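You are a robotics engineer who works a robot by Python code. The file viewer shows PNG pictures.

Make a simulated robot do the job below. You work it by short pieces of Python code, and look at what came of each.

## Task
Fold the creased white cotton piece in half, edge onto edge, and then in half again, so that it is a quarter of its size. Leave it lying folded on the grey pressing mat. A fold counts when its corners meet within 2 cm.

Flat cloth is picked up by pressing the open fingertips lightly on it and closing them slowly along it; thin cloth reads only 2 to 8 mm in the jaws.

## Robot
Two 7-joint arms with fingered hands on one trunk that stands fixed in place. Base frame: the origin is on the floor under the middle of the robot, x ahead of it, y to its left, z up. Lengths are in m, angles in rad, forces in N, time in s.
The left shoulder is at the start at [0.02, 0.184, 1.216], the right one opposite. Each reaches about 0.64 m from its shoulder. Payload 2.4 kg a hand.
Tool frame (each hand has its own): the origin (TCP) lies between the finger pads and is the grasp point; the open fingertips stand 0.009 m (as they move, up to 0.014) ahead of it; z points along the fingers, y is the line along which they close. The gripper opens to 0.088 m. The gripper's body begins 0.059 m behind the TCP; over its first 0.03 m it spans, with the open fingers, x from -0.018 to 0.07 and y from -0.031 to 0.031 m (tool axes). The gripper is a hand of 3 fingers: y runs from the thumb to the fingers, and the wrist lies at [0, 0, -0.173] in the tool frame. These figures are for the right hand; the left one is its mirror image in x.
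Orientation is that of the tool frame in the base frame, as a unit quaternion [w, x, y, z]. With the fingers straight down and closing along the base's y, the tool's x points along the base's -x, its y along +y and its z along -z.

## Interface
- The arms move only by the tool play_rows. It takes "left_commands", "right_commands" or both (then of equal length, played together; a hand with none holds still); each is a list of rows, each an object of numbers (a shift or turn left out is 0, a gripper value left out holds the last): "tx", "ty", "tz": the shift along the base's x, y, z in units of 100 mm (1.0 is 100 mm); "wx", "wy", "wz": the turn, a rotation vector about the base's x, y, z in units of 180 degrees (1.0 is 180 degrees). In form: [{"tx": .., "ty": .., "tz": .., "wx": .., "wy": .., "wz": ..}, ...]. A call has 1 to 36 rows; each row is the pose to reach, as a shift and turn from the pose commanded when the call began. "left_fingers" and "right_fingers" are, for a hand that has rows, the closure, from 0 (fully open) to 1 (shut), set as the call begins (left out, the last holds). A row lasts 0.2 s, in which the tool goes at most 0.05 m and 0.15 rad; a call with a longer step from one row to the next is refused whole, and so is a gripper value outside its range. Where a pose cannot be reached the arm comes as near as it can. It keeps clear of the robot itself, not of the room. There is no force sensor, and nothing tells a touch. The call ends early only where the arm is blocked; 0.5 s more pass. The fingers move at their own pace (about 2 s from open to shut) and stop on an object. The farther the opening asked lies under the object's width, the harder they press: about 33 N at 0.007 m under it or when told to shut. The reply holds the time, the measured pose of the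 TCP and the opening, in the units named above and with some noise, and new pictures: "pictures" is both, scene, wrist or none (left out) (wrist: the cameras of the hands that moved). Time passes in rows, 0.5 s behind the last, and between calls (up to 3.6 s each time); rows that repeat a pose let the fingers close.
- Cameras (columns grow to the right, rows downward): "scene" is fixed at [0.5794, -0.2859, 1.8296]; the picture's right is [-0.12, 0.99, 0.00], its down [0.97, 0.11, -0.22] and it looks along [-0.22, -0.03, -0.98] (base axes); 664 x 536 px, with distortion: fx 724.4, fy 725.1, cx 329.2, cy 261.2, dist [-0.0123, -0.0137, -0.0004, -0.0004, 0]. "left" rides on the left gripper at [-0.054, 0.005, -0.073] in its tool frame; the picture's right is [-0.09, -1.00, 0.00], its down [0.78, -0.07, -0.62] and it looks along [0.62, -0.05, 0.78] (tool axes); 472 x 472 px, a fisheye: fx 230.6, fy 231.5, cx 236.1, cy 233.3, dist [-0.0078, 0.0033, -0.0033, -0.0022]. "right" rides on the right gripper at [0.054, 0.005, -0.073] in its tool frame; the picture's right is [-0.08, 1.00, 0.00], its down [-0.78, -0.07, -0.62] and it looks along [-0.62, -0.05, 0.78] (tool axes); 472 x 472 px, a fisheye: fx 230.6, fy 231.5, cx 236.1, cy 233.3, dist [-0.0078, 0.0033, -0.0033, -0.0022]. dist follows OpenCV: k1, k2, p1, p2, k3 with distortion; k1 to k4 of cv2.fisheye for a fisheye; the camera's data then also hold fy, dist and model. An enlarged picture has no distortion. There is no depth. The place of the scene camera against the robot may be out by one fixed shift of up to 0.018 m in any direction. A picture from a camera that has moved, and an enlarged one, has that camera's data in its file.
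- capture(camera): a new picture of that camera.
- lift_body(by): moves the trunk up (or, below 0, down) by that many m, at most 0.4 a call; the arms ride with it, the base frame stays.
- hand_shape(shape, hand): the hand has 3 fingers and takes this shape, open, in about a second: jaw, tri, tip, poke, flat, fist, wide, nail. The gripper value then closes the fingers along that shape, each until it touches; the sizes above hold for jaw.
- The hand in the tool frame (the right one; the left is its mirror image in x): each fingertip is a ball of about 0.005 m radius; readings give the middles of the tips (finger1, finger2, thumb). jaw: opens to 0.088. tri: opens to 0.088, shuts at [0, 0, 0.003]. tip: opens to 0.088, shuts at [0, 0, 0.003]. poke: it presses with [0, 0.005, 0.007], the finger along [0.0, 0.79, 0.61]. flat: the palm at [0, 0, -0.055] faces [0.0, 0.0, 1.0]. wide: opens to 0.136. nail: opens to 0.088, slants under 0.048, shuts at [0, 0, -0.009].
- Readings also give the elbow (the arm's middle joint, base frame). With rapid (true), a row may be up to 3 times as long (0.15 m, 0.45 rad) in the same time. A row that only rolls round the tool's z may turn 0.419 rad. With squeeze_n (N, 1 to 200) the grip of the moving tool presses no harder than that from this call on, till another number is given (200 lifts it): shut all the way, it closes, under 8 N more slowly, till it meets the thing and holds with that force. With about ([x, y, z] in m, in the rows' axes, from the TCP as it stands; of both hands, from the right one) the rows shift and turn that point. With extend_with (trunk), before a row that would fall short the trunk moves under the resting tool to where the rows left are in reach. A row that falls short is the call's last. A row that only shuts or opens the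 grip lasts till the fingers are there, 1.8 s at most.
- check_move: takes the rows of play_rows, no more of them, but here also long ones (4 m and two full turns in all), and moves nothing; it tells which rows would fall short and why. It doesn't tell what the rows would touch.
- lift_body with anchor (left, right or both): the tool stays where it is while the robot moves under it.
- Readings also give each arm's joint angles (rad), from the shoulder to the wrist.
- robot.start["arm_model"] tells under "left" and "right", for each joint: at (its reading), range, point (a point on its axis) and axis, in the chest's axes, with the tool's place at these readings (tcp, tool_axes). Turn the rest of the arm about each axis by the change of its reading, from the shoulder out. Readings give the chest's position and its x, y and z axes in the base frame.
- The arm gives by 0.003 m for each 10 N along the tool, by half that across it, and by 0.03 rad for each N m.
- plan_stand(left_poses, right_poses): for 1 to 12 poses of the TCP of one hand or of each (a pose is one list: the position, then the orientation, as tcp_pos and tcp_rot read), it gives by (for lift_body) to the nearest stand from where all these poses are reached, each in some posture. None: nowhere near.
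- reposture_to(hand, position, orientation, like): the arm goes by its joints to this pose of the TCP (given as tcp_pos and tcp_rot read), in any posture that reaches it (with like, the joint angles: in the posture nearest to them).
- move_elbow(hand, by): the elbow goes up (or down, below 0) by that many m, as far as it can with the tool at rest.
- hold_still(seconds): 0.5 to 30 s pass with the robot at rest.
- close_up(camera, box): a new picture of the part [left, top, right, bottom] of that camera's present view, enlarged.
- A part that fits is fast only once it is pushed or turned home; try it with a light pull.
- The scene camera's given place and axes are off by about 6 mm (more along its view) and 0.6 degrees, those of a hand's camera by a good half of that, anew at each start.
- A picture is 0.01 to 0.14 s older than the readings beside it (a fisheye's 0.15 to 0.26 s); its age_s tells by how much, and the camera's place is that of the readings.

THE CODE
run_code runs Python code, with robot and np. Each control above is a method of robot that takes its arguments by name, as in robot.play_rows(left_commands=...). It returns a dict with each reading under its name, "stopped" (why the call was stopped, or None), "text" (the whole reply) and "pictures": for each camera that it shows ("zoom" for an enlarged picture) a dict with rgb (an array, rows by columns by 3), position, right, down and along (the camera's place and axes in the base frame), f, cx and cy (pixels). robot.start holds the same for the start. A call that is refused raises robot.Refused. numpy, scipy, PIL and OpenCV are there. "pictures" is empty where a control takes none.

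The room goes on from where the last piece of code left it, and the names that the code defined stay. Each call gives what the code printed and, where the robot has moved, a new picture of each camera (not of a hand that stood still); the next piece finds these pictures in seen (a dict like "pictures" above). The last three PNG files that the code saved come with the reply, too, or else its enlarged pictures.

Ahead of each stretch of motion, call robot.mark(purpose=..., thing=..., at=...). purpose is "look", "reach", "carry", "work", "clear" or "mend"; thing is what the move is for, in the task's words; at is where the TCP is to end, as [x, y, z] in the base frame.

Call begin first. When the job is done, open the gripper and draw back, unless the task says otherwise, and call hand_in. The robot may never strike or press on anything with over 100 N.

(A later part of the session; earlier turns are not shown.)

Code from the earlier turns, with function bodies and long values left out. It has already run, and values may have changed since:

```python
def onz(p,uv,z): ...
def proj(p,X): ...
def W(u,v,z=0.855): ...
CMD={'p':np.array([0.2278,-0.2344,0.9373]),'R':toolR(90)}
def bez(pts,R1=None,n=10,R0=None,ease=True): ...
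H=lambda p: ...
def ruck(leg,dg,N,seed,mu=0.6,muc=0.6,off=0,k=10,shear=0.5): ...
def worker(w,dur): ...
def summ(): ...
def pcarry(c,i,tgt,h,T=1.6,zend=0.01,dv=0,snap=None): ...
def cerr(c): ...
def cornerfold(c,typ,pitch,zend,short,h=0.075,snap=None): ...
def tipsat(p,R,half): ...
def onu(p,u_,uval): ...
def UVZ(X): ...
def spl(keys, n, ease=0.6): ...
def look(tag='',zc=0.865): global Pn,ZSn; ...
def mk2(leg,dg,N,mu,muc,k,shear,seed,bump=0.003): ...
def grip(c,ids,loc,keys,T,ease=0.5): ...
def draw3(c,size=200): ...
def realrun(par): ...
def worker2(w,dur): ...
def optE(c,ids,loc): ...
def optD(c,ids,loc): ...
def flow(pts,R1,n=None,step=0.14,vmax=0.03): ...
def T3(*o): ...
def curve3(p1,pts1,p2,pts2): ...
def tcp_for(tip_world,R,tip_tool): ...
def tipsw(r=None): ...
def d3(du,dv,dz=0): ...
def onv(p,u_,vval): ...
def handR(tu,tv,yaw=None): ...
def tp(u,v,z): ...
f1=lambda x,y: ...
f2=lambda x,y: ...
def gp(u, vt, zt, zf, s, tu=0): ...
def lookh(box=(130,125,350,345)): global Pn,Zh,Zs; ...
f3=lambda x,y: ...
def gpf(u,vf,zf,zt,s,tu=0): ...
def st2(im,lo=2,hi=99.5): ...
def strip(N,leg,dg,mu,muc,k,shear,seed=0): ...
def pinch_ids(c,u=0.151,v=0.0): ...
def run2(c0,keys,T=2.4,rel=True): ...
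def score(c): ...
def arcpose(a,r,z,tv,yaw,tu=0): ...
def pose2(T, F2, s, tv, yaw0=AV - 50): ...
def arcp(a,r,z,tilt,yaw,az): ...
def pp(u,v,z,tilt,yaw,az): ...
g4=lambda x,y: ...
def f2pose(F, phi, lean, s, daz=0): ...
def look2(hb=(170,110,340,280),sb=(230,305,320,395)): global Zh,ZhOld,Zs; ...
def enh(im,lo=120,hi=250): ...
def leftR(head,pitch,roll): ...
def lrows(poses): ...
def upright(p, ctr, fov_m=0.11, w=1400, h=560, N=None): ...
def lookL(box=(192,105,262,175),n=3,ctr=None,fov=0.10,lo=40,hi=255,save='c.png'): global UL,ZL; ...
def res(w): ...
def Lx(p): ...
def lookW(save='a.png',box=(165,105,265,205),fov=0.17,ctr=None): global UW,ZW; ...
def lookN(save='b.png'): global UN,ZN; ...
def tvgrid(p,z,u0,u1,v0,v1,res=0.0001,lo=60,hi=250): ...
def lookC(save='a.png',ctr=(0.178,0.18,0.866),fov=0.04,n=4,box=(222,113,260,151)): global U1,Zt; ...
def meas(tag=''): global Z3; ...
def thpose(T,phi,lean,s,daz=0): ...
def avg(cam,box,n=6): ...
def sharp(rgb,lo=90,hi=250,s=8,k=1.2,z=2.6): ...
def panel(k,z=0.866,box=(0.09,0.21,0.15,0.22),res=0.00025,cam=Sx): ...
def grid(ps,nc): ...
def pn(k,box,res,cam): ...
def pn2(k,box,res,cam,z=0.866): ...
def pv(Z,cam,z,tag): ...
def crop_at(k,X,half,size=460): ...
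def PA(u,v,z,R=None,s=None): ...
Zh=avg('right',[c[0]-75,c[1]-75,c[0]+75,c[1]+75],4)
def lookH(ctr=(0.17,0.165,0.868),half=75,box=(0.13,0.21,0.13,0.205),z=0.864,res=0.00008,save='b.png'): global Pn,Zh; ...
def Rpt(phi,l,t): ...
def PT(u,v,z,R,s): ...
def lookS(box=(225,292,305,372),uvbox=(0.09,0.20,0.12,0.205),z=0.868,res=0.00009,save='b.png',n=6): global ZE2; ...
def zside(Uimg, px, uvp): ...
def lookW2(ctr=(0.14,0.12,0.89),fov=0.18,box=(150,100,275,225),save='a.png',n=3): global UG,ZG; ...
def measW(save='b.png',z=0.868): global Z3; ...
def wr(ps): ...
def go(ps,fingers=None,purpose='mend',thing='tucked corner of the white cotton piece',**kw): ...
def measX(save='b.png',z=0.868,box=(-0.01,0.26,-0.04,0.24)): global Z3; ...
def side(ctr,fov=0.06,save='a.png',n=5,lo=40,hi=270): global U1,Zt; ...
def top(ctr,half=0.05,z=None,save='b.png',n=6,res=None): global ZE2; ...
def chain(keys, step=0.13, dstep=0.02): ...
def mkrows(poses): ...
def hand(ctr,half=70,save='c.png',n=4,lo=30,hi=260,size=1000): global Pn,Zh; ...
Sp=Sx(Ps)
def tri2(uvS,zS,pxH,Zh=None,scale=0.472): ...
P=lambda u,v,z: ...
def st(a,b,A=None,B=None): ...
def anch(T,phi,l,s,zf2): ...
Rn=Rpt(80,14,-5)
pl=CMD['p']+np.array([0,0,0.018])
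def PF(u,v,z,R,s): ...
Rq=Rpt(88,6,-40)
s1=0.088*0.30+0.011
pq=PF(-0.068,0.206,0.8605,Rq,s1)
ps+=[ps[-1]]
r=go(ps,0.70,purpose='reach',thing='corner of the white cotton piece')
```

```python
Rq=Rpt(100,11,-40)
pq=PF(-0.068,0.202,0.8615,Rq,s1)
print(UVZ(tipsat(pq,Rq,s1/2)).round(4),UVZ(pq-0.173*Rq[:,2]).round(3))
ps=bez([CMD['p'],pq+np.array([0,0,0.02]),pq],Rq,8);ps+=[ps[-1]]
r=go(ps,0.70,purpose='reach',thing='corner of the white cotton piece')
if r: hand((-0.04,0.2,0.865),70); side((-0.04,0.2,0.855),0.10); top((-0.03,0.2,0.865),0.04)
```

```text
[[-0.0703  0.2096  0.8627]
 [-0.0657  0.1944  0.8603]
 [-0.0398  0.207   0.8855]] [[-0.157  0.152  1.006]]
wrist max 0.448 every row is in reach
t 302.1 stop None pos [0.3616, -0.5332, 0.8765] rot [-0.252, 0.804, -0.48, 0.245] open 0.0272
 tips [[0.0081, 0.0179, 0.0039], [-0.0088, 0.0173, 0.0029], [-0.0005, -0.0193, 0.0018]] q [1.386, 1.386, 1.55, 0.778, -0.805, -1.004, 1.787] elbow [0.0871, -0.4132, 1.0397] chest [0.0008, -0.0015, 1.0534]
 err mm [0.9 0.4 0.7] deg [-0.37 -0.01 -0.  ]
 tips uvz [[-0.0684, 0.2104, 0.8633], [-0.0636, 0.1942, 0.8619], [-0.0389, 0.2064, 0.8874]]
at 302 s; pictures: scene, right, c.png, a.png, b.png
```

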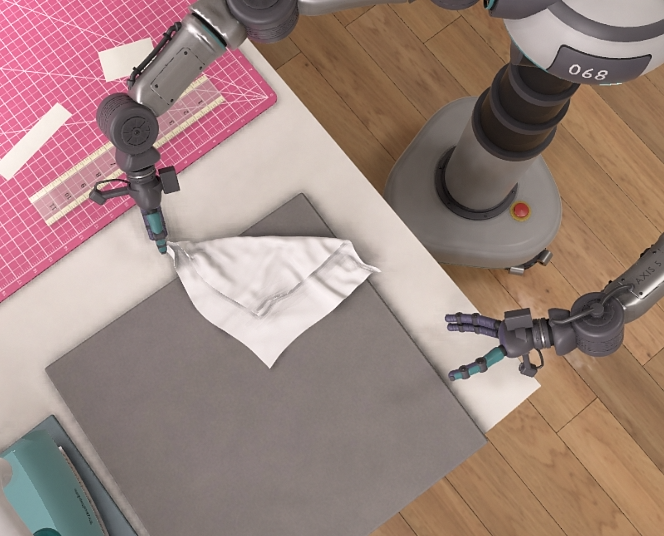

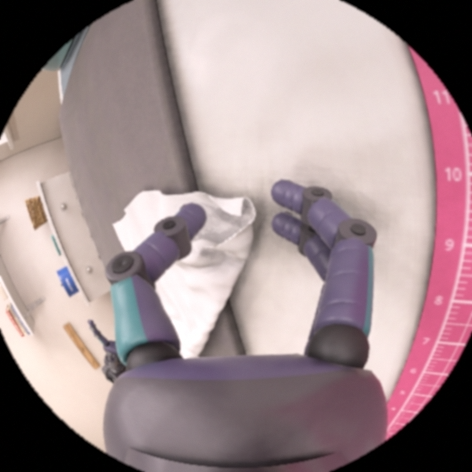

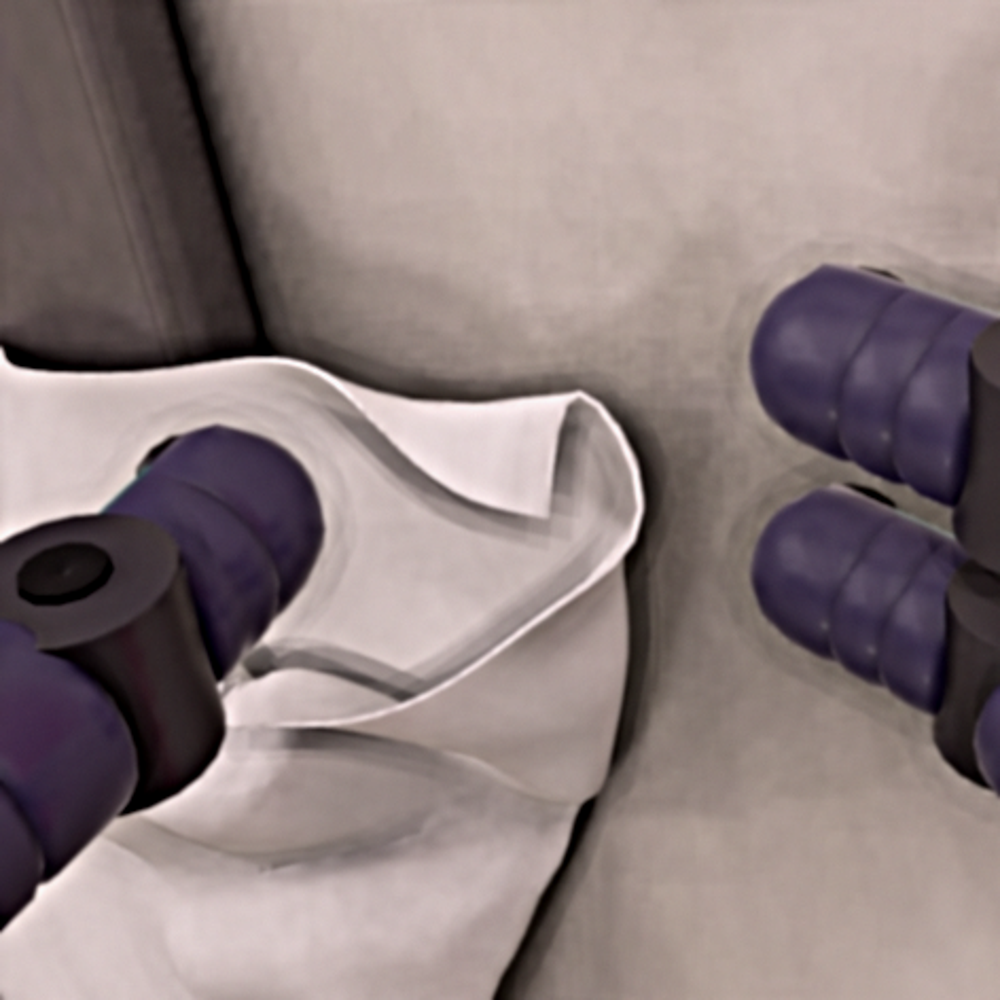

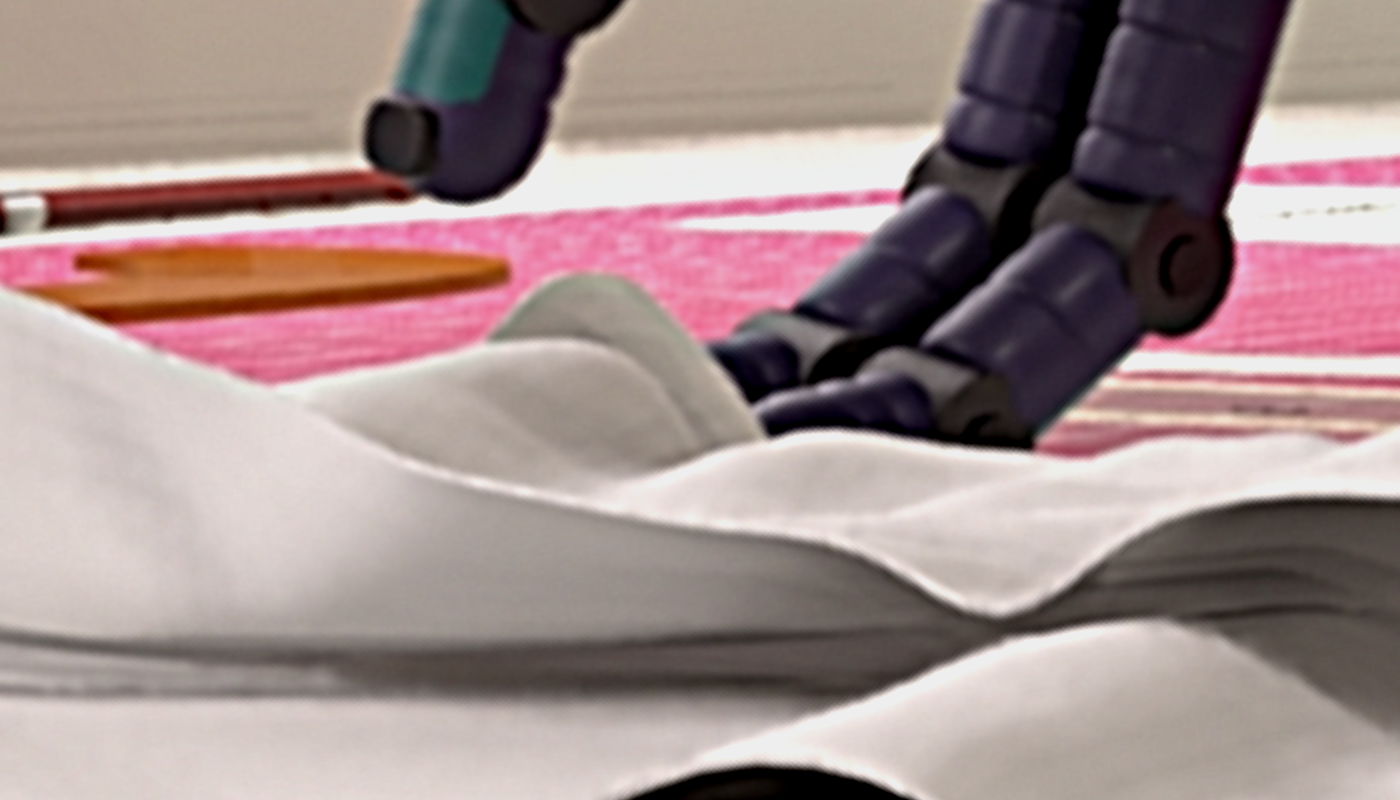

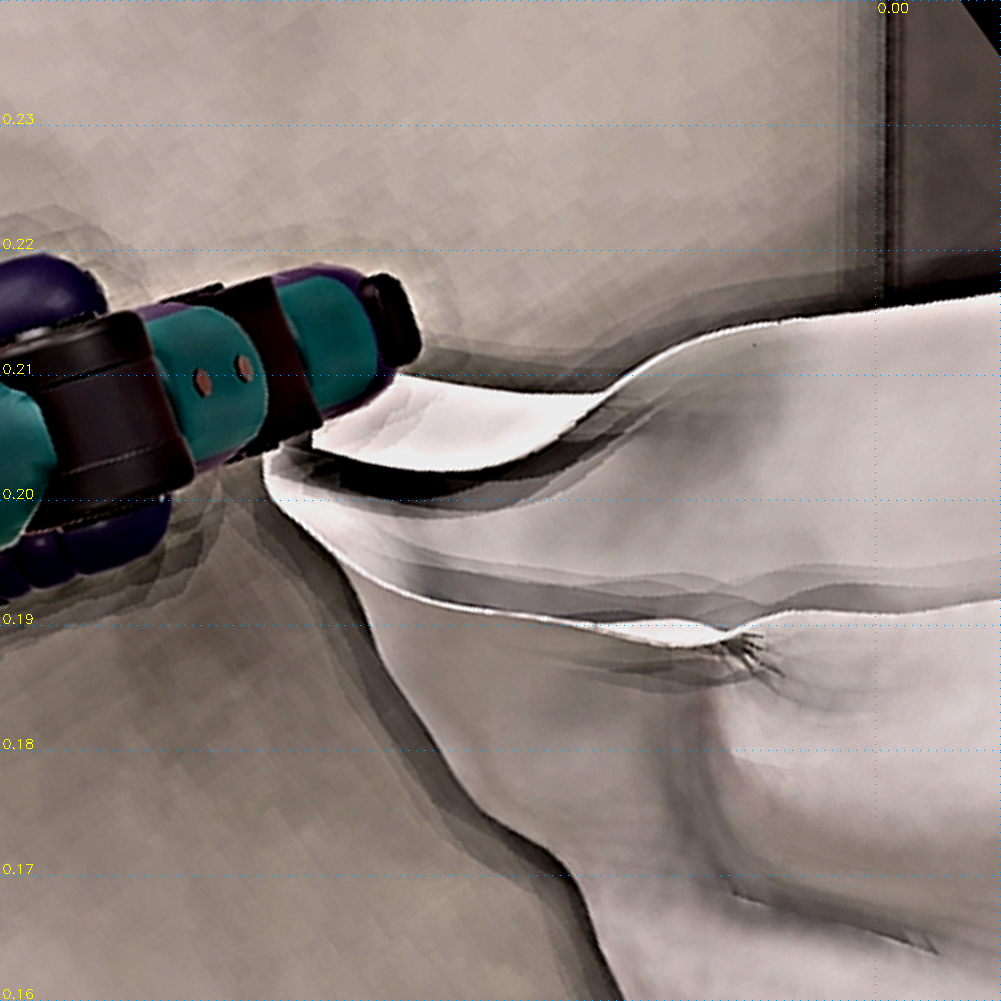

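```python
ZhB=Zh
for nm,a,b in [('tip',(687,516),(548,517)),('foldend',(720,418),(582,392)),('adbend',(745,525),(638,535)),('S',(262,660),(238,680)),('diag kink',(503,770),(580,805))]:
    print(nm,st(a,b))
```

```text
tip ([-0.0449, 0.2009, 0.8659], [0.0, 0.0])
foldend ([-0.0466, 0.2085, 0.8618], [0.0, 0.0])
adbend ([-0.0501, 0.1993, 0.8629], [0.6, 0.6])
S ([-0.01, 0.1861, 0.8716], [0.6, 0.6])
diag kink ([-0.0294, 0.1687, 0.8539], [0.1, 0.1])
at 302 s; pictures: none, as the robot has not moved
```

```python
pq1=PF(-0.062,0.205,0.8580,Rq,s1);pq2=PF(-0.046,0.2065,0.8580,Rq,s1)
ps=[(pq1,Rq)]+bez([pq1,pq2],Rq,4);ps+=[ps[-1]]
r=go(ps,purpose='reach',thing='corner of the white cotton piece')
if r: hand((-0.04,0.2,0.865),60); top((-0.03,0.2,0.865),0.04)
```

```text
wrist max 0.450 every row is in reach
t 303.3 stop None pos [0.3811, -0.5216, 0.8718] rot [-0.252, 0.805, -0.48, 0.242] open 0.0272
 tips [[0.0081, 0.0179, 0.0039], [-0.0088, 0.0173, 0.0029], [-0.0005, -0.0193, 0.0018]] q [1.395, 1.314, 1.534, 0.738, -0.813, -0.983, 1.813] elbow [0.1037, -0.4076, 1.0375] chest [0.0008, -0.0015, 1.0534]
 err mm [ 1.   0.6 -0.5] deg [-0.23  0.3   0.14]
 tips uvz [[-0.0462, 0.2148, 0.8586], [-0.0414, 0.1986, 0.8573], [-0.0167, 0.211, 0.8827]]
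at 303 s; pictures: scene, right, c.png, b.png
```

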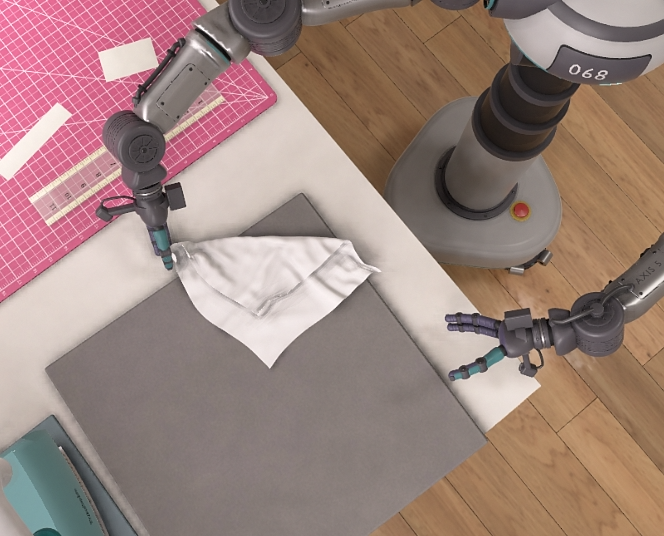

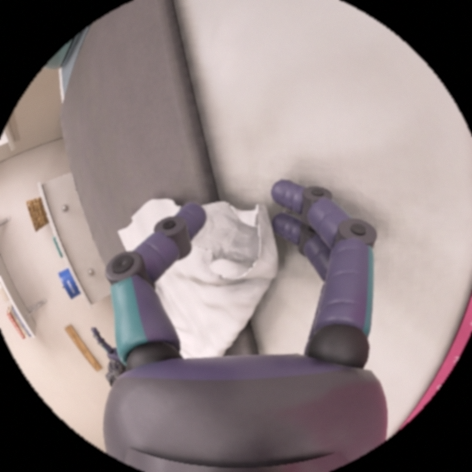

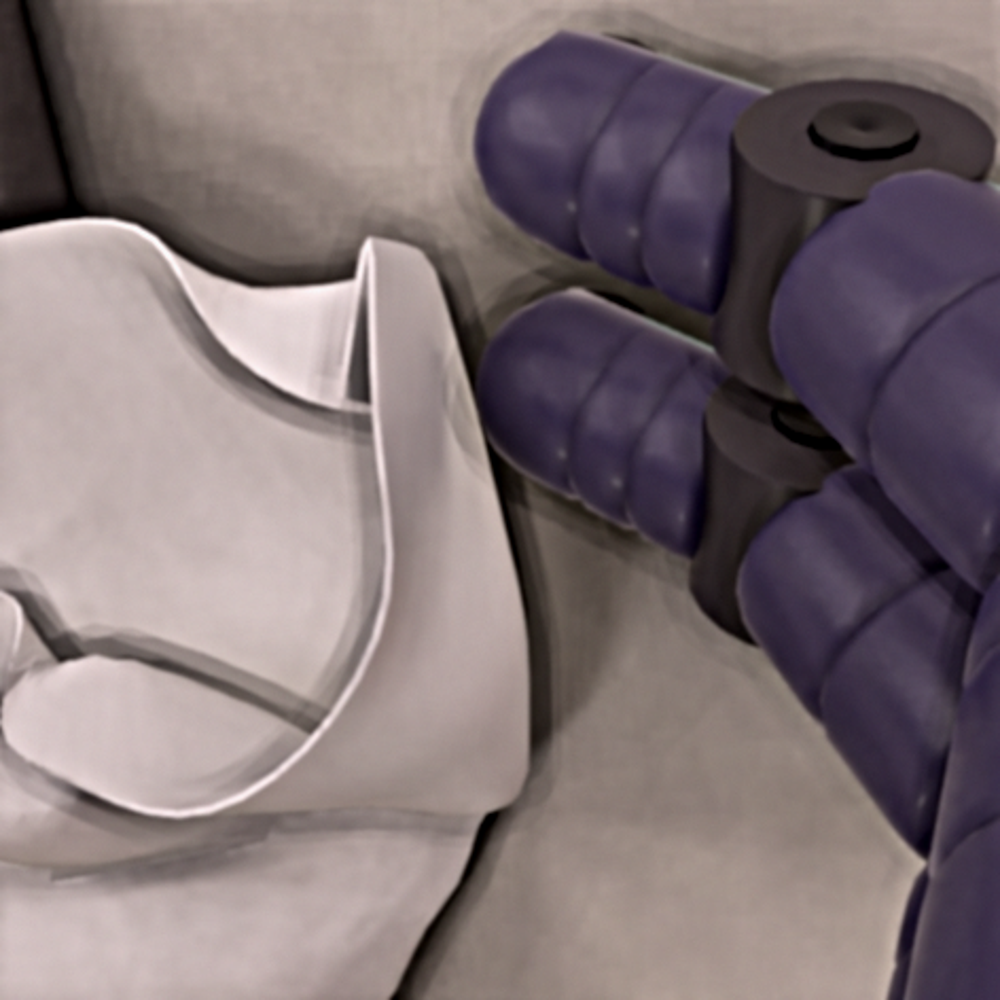

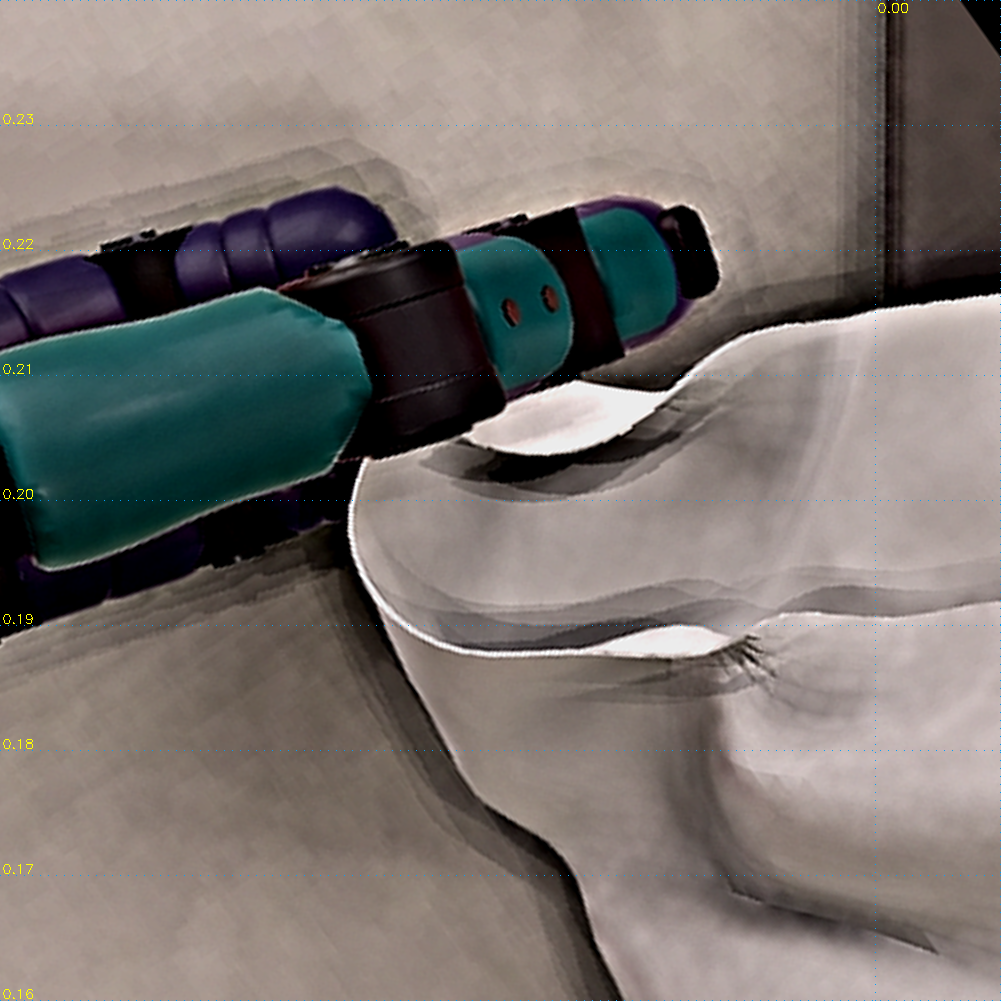

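```python
for z in [0.86,0.865,0.87,0.875,0.88]:
    print(z,[UVZ(onz(H(Zh),np.array([a])*0.472,z))[0,:2].round(4).tolist() for a in[(375,240),(345,403),(390,560),(250,287)]], 'scene ADbend',UVZ(onz(Sp,proj(Sp,W(-0.0418,0.198,0.865)),z))[0,:2].round(4)-[0.002,0.002])
```

```text
0.86 [[-0.0328, 0.2126], [-0.0284, 0.2026], [-0.0294, 0.1925], [-0.0229, 0.2096]] scene ADbend [-0.0455  0.1961]
0.865 [[-0.0369, 0.2143], [-0.0327, 0.205], [-0.0337, 0.1956], [-0.0276, 0.2115]] scene ADbend [-0.0439  0.196 ]
0.87 [[-0.041, 0.216], [-0.0371, 0.2074], [-0.038, 0.1986], [-0.0324, 0.2134]] scene ADbend [-0.0422  0.1958]
0.875 [[-0.045, 0.2177], [-0.0415, 0.2097], [-0.0423, 0.2017], [-0.0371, 0.2153]] scene ADbend [-0.0406  0.1956]
0.88 [[-0.0491, 0.2194], [-0.0458, 0.2121], [-0.0466, 0.2048], [-0.0419, 0.2172]] scene ADbend [-0.0389  0.1954]
at 303 s; pictures: none, as the robot has not moved
```

```python
pc=PF(-0.043,0.2075,0.8615,Rq,0.010)
print(UVZ(tipsat(pc,Rq,0.005)).round(4),(pc-CMD['p']).round(4))
ps=[(CMD['p']+(pc-CMD['p'])*0.6,Rq)]+[(pc,Rq)]*5
r=go(ps,1.0,purpose='reach',thing='corner of the white cotton piece',squeeze_n=8)
if r: hand((-0.04,0.205,0.867),55); top((-0.03,0.2,0.865),0.04)
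```

```text
[[-0.0453  0.2151  0.8627]
 [-0.0407  0.1999  0.8603]
 [-0.0355  0.2088  0.8679]] [-0.006  -0.0043 -0.0053]
wrist max 0.449 every row is in reach
t 305.1 stop None pos [0.3744, -0.5251, 0.8661] rot [-0.252, 0.805, -0.48, 0.242] open 0.0
 tips [[0.0085, 0.0002, 0.0045], [-0.0075, 0.0014, 0.0048], [-0.0004, -0.005, 0.0033]] q [1.365, 1.326, 1.532, 0.733, -0.775, -0.976, 1.775] elbow [0.0999, -0.4094, 1.0358] chest [0.0008, -0.0015, 1.0534]
 err mm [ 0.3  1.4 -0.9] deg [-0.23  0.3   0.14]
 tips uvz [[-0.0398, 0.2158, 0.8638], [-0.0359, 0.2006, 0.8605], [-0.034, 0.2077, 0.8667]]
at 306 s; pictures: scene, right, c.png, b.png
```

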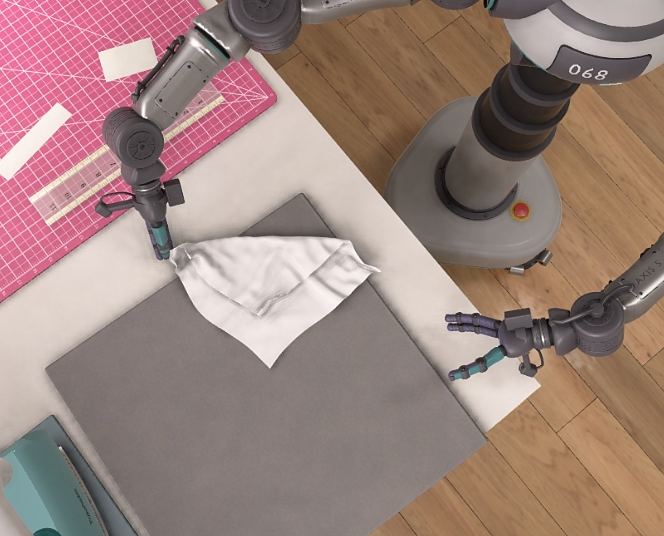

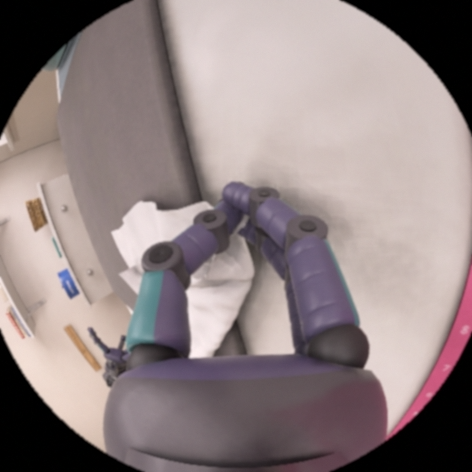

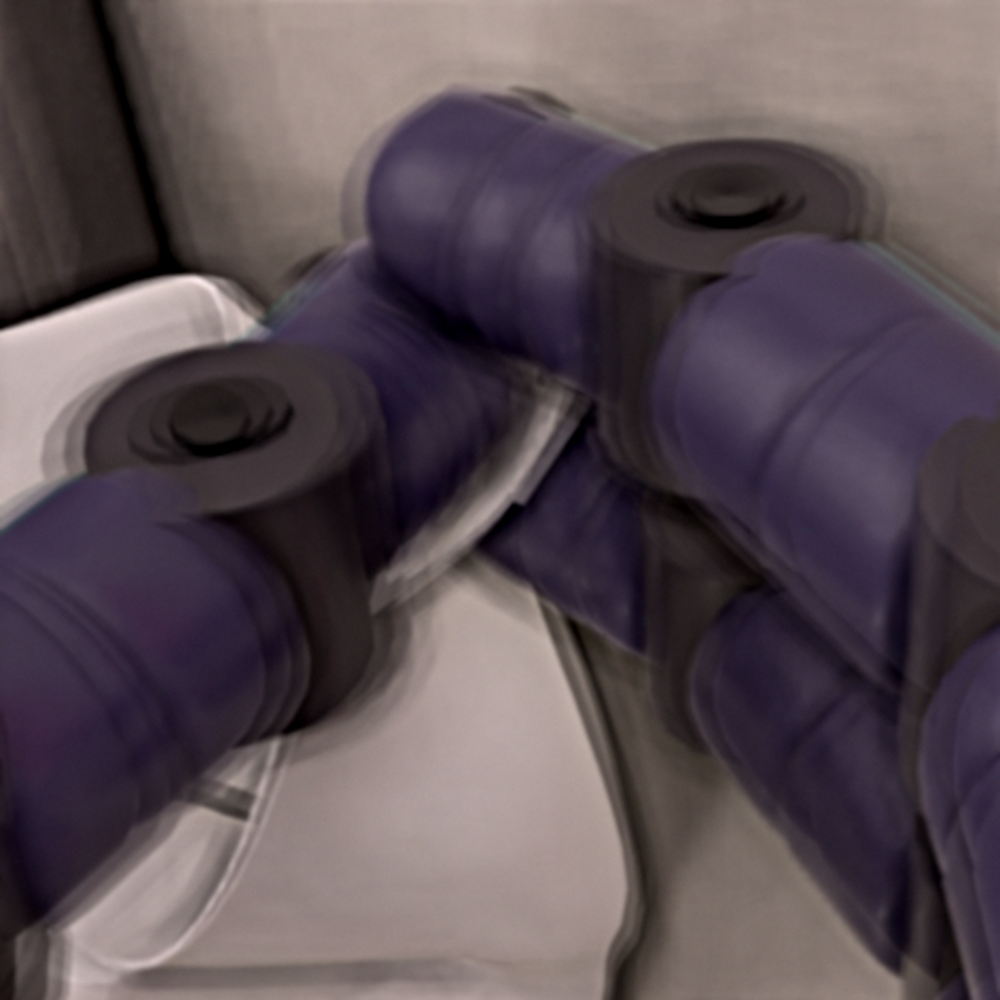

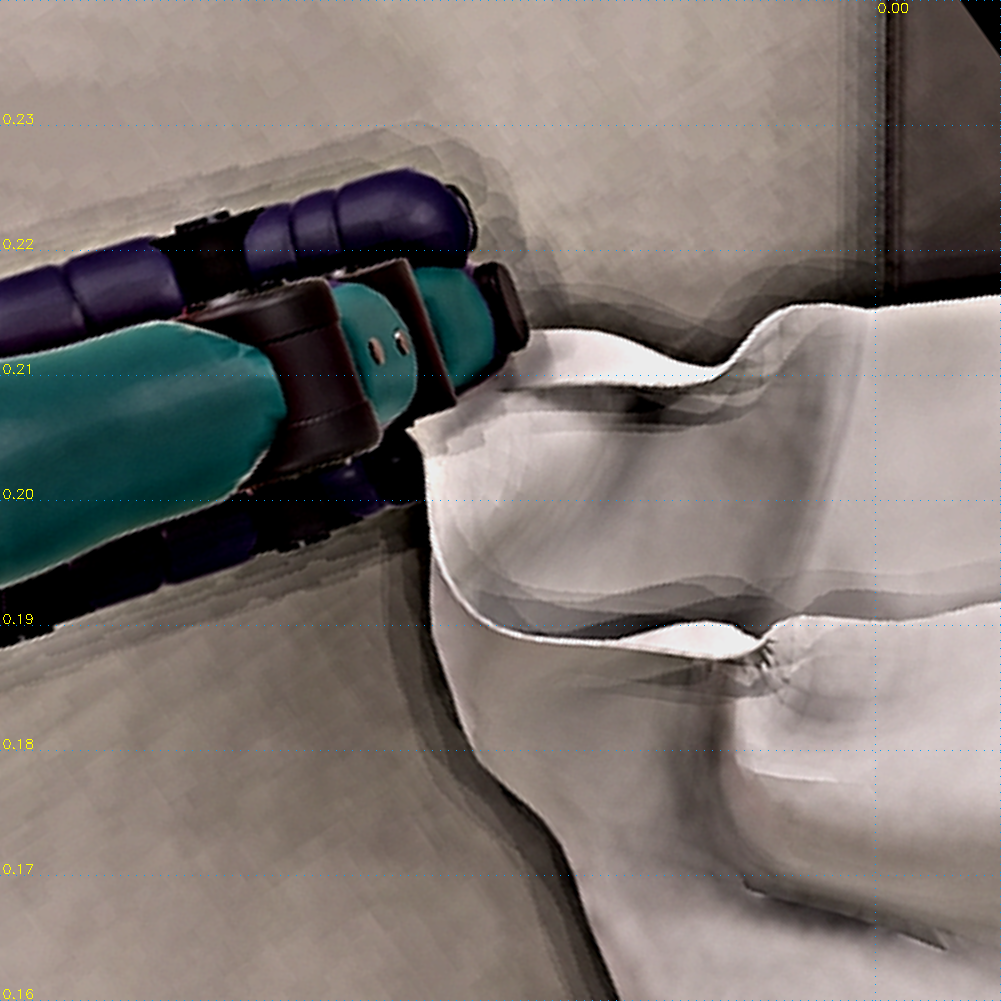

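```python
Rk=Rpt(95,22,-8)
ps=bez([CMD['p'],W(-0.040,0.205,0.893),W(0.0,0.20,0.903),W(0.04,0.195,0.900)],Rk,11);ps+=[ps[-1]]
r=go(ps,purpose='work',thing='white cotton piece (first fold)')
if r: measX(box=(-0.03,0.24,-0.04,0.24)); side((0.08,0.14,0.875),0.22); hand((0.04,0.19,0.89),110)
```

```text
wrist max 0.447 every row is in reach
t 308.4 stop None pos [0.4255, -0.4627, 0.8988] rot [0.024, 0.872, -0.446, 0.201] open 0.0
 tips [[0.008, -0.0033, 0.0024], [-0.008, 0.0008, 0.005], [-0.0007, -0.0024, 0.0025]] q [1.669, 1.103, 1.426, 1.051, -1.724, -1.199, 2.505] elbow [0.1518, -0.3866, 1.0616] chest [0.0009, -0.0014, 1.0534]
 err mm [-0.3  0.3 -1.2] deg [-0.1   0.05  0.15]
 tips uvz [[0.0424, 0.2031, 0.9], [0.0407, 0.1891, 0.8911], [0.0426, 0.1951, 0.8966]]
at 310 s; pictures: scene, right, b.png, a.png, c.png
```

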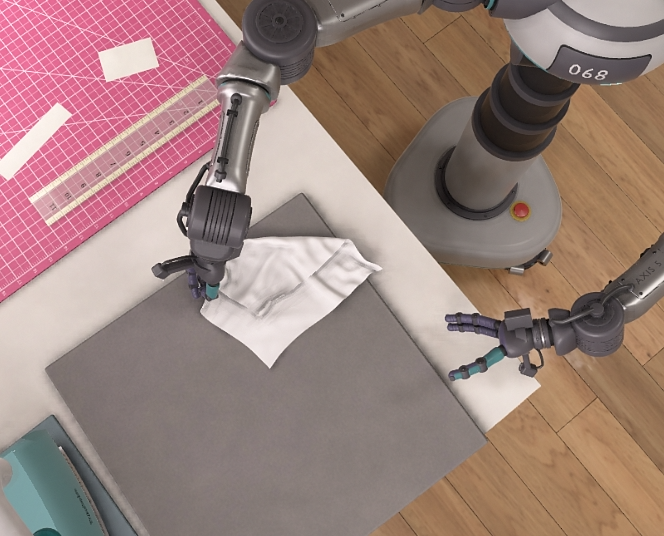

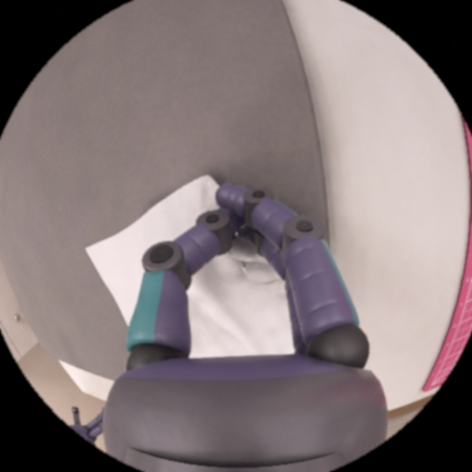

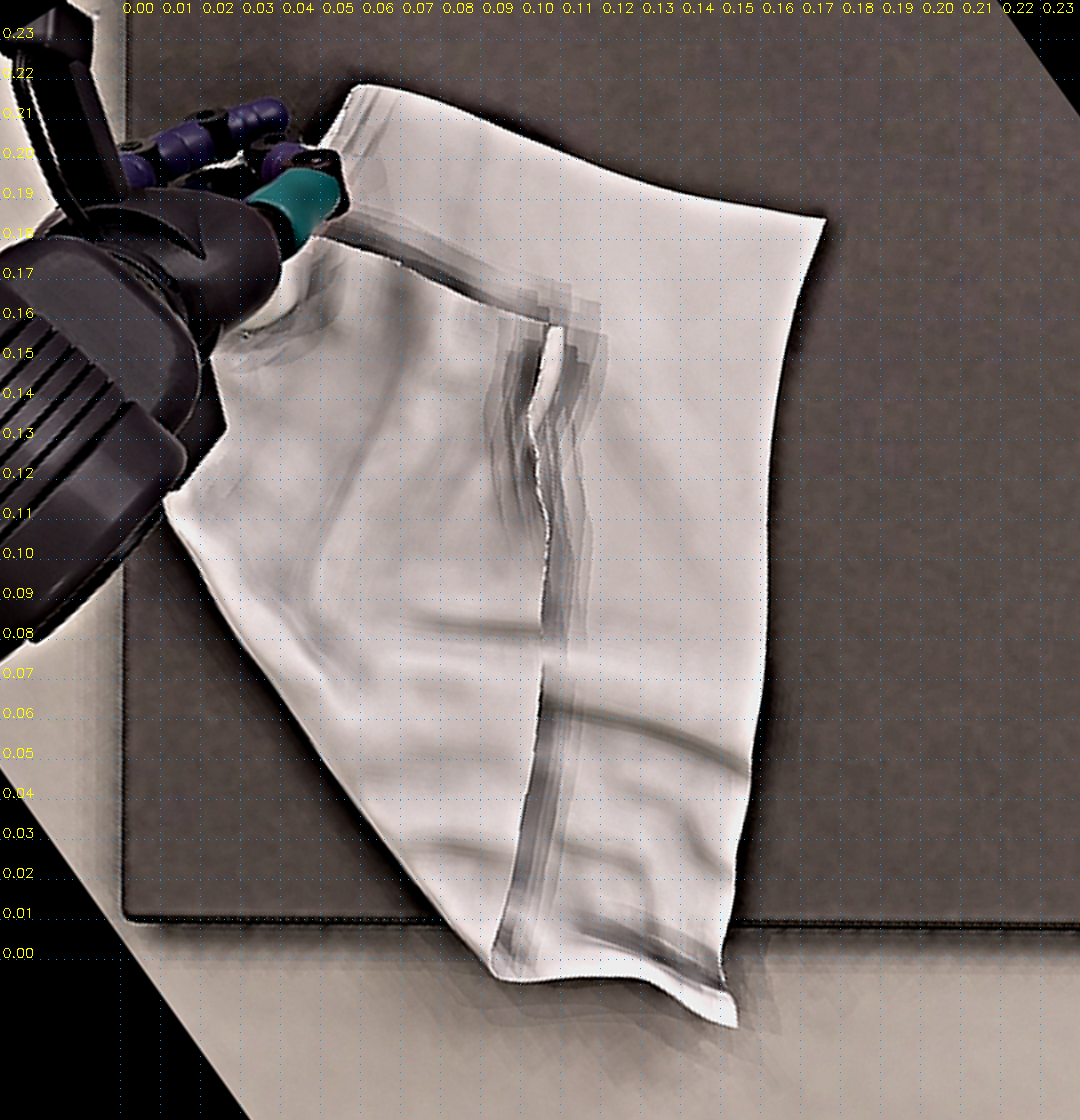

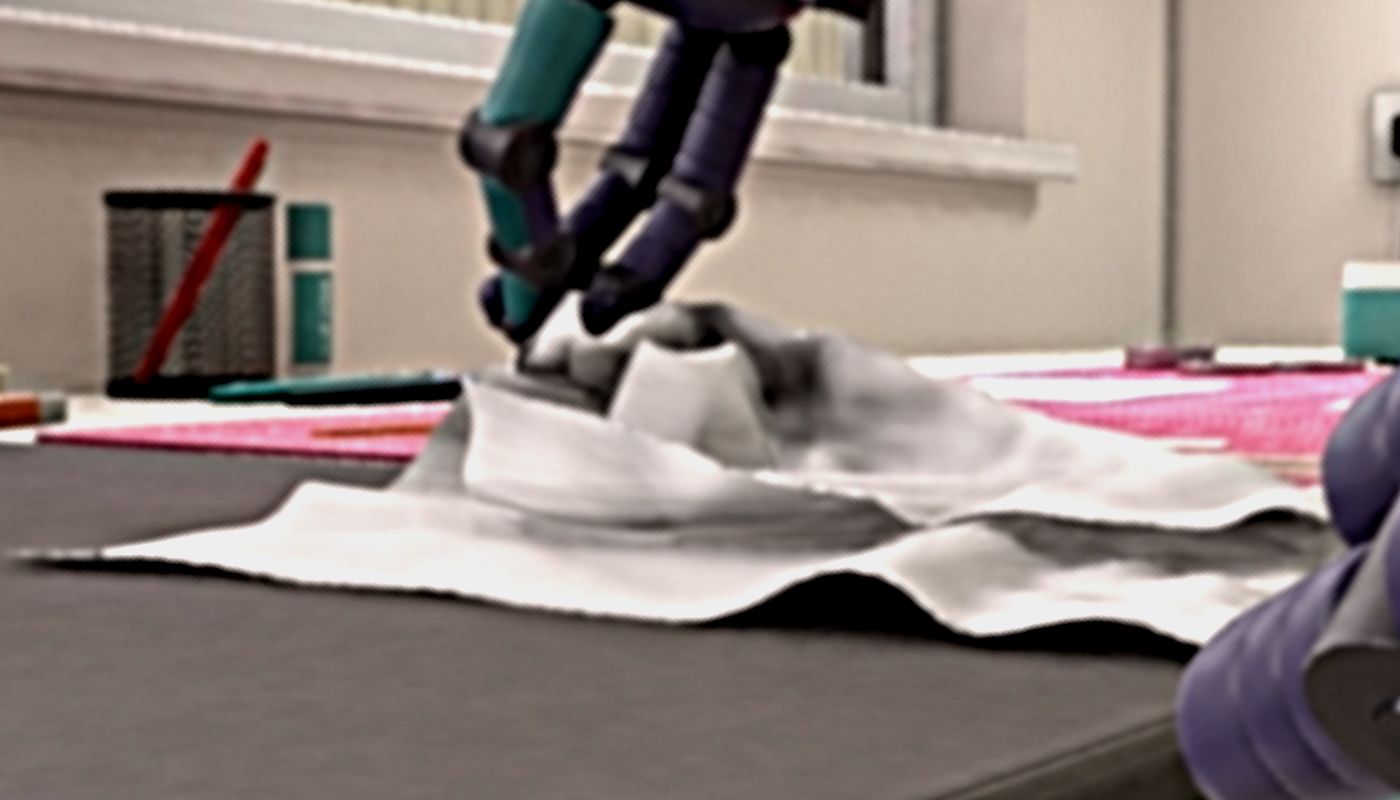

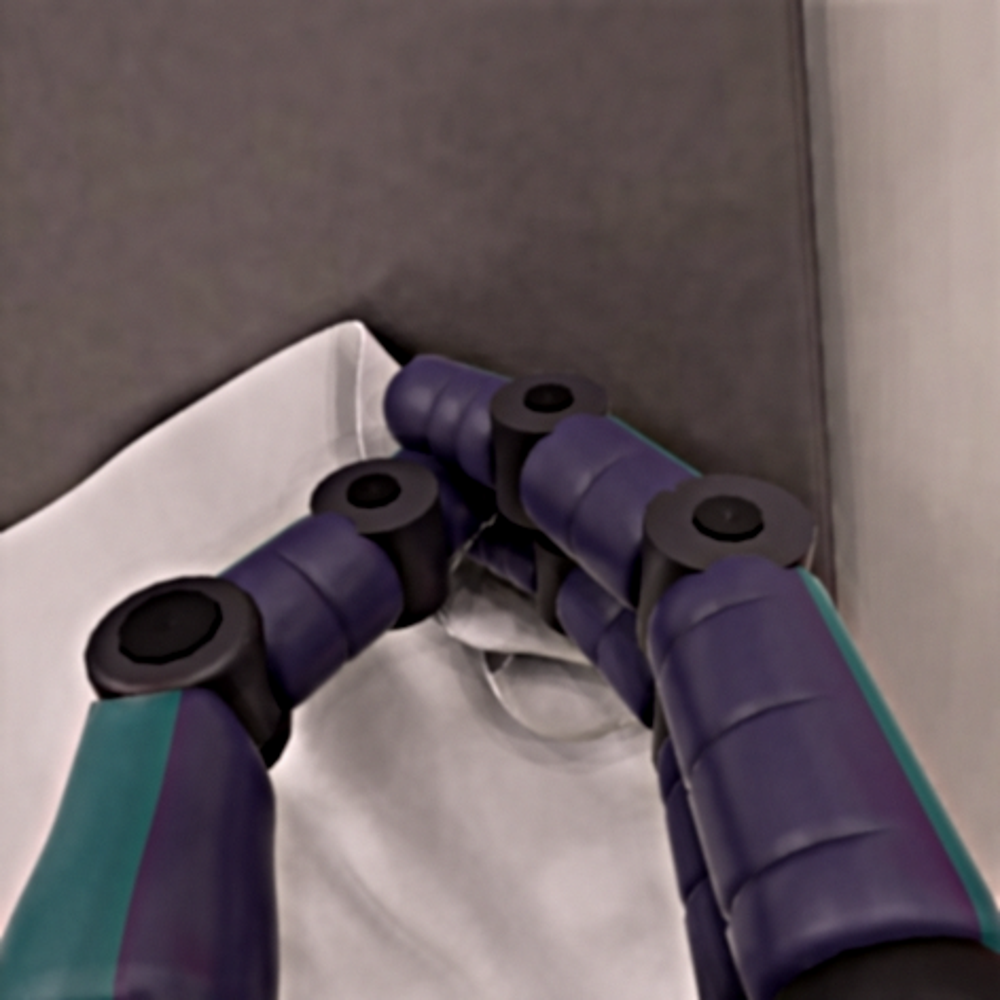

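```python
Rk2=Rpt(95,18,-18)
pd=W(0.062,0.200,0.892)
r=go(bez([CMD['p'],pd],Rk2,3),purpose='work',thing='white cotton piece (first fold)')
Rk3=Rpt(92,14,-12)
ps=[(pd,Rk2)]*2+bez([pd,pd+np.array([0,0,0.025]),W(0.085,0.17,0.93)],Rk3,6);ps+=[ps[-1]]
r=go(ps,0.68,purpose='reach',thing='near corner of the white cotton piece')
if r: measX(box=(-0.03,0.24,-0.04,0.24)); side((0.08,0.16,0.875),0.18); hand((0.07,0.18,0.88),120)
```

```text
wrist max 0.436 every row is in reach
t 310.6 stop None pos [0.4469, -0.4524, 0.8917] rot [-0.068, 0.862, -0.457, 0.207] open 0.0
 tips [[0.0081, -0.0039, 0.0034], [-0.0082, 0.0012, 0.0048], [0.0, -0.0008, 0.0027]] q [1.6, 1.066, 1.487, 0.92, -1.536, -1.093, 2.4] elbow [0.1555, -0.382, 1.0593] chest [0.0008, -0.0014, 1.0534]
 err mm [ 1.4 -0.5 -0.3] deg [-0.12  0.09 -0.22]
 tips uvz [[0.0658, 0.2104, 0.8922], [0.0643, 0.1951, 0.8846], [0.0642, 0.2023, 0.8895]]
wrist max 0.439 every row is in reach
t 313.4 stop None pos [0.443, -0.4127, 0.929] rot [-0.042, 0.89, -0.427, 0.156] open 0.0275
 tips [[0.0083, 0.0189, 0.0039], [-0.0083, 0.0205, 0.0043], [0.0003, -0.0197, 0.0025]] q [1.747, 1.0, 1.442, 0.983, -1.557, -1.319, 2.45] elbow [0.1685, -0.3723, 1.0786] chest [0.0008, -0.0015, 1.0534]
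 err mm [ 0.6  1.5 -1. ] deg [-0.23 -0.19 -0.02]
 tips uvz [[0.0681, 0.1777, 0.9234], [0.068, 0.1617, 0.9187], [0.1062, 0.1709, 0.9308]]
at 314 s; pictures: scene, right, b.png, a.png, c.png
```

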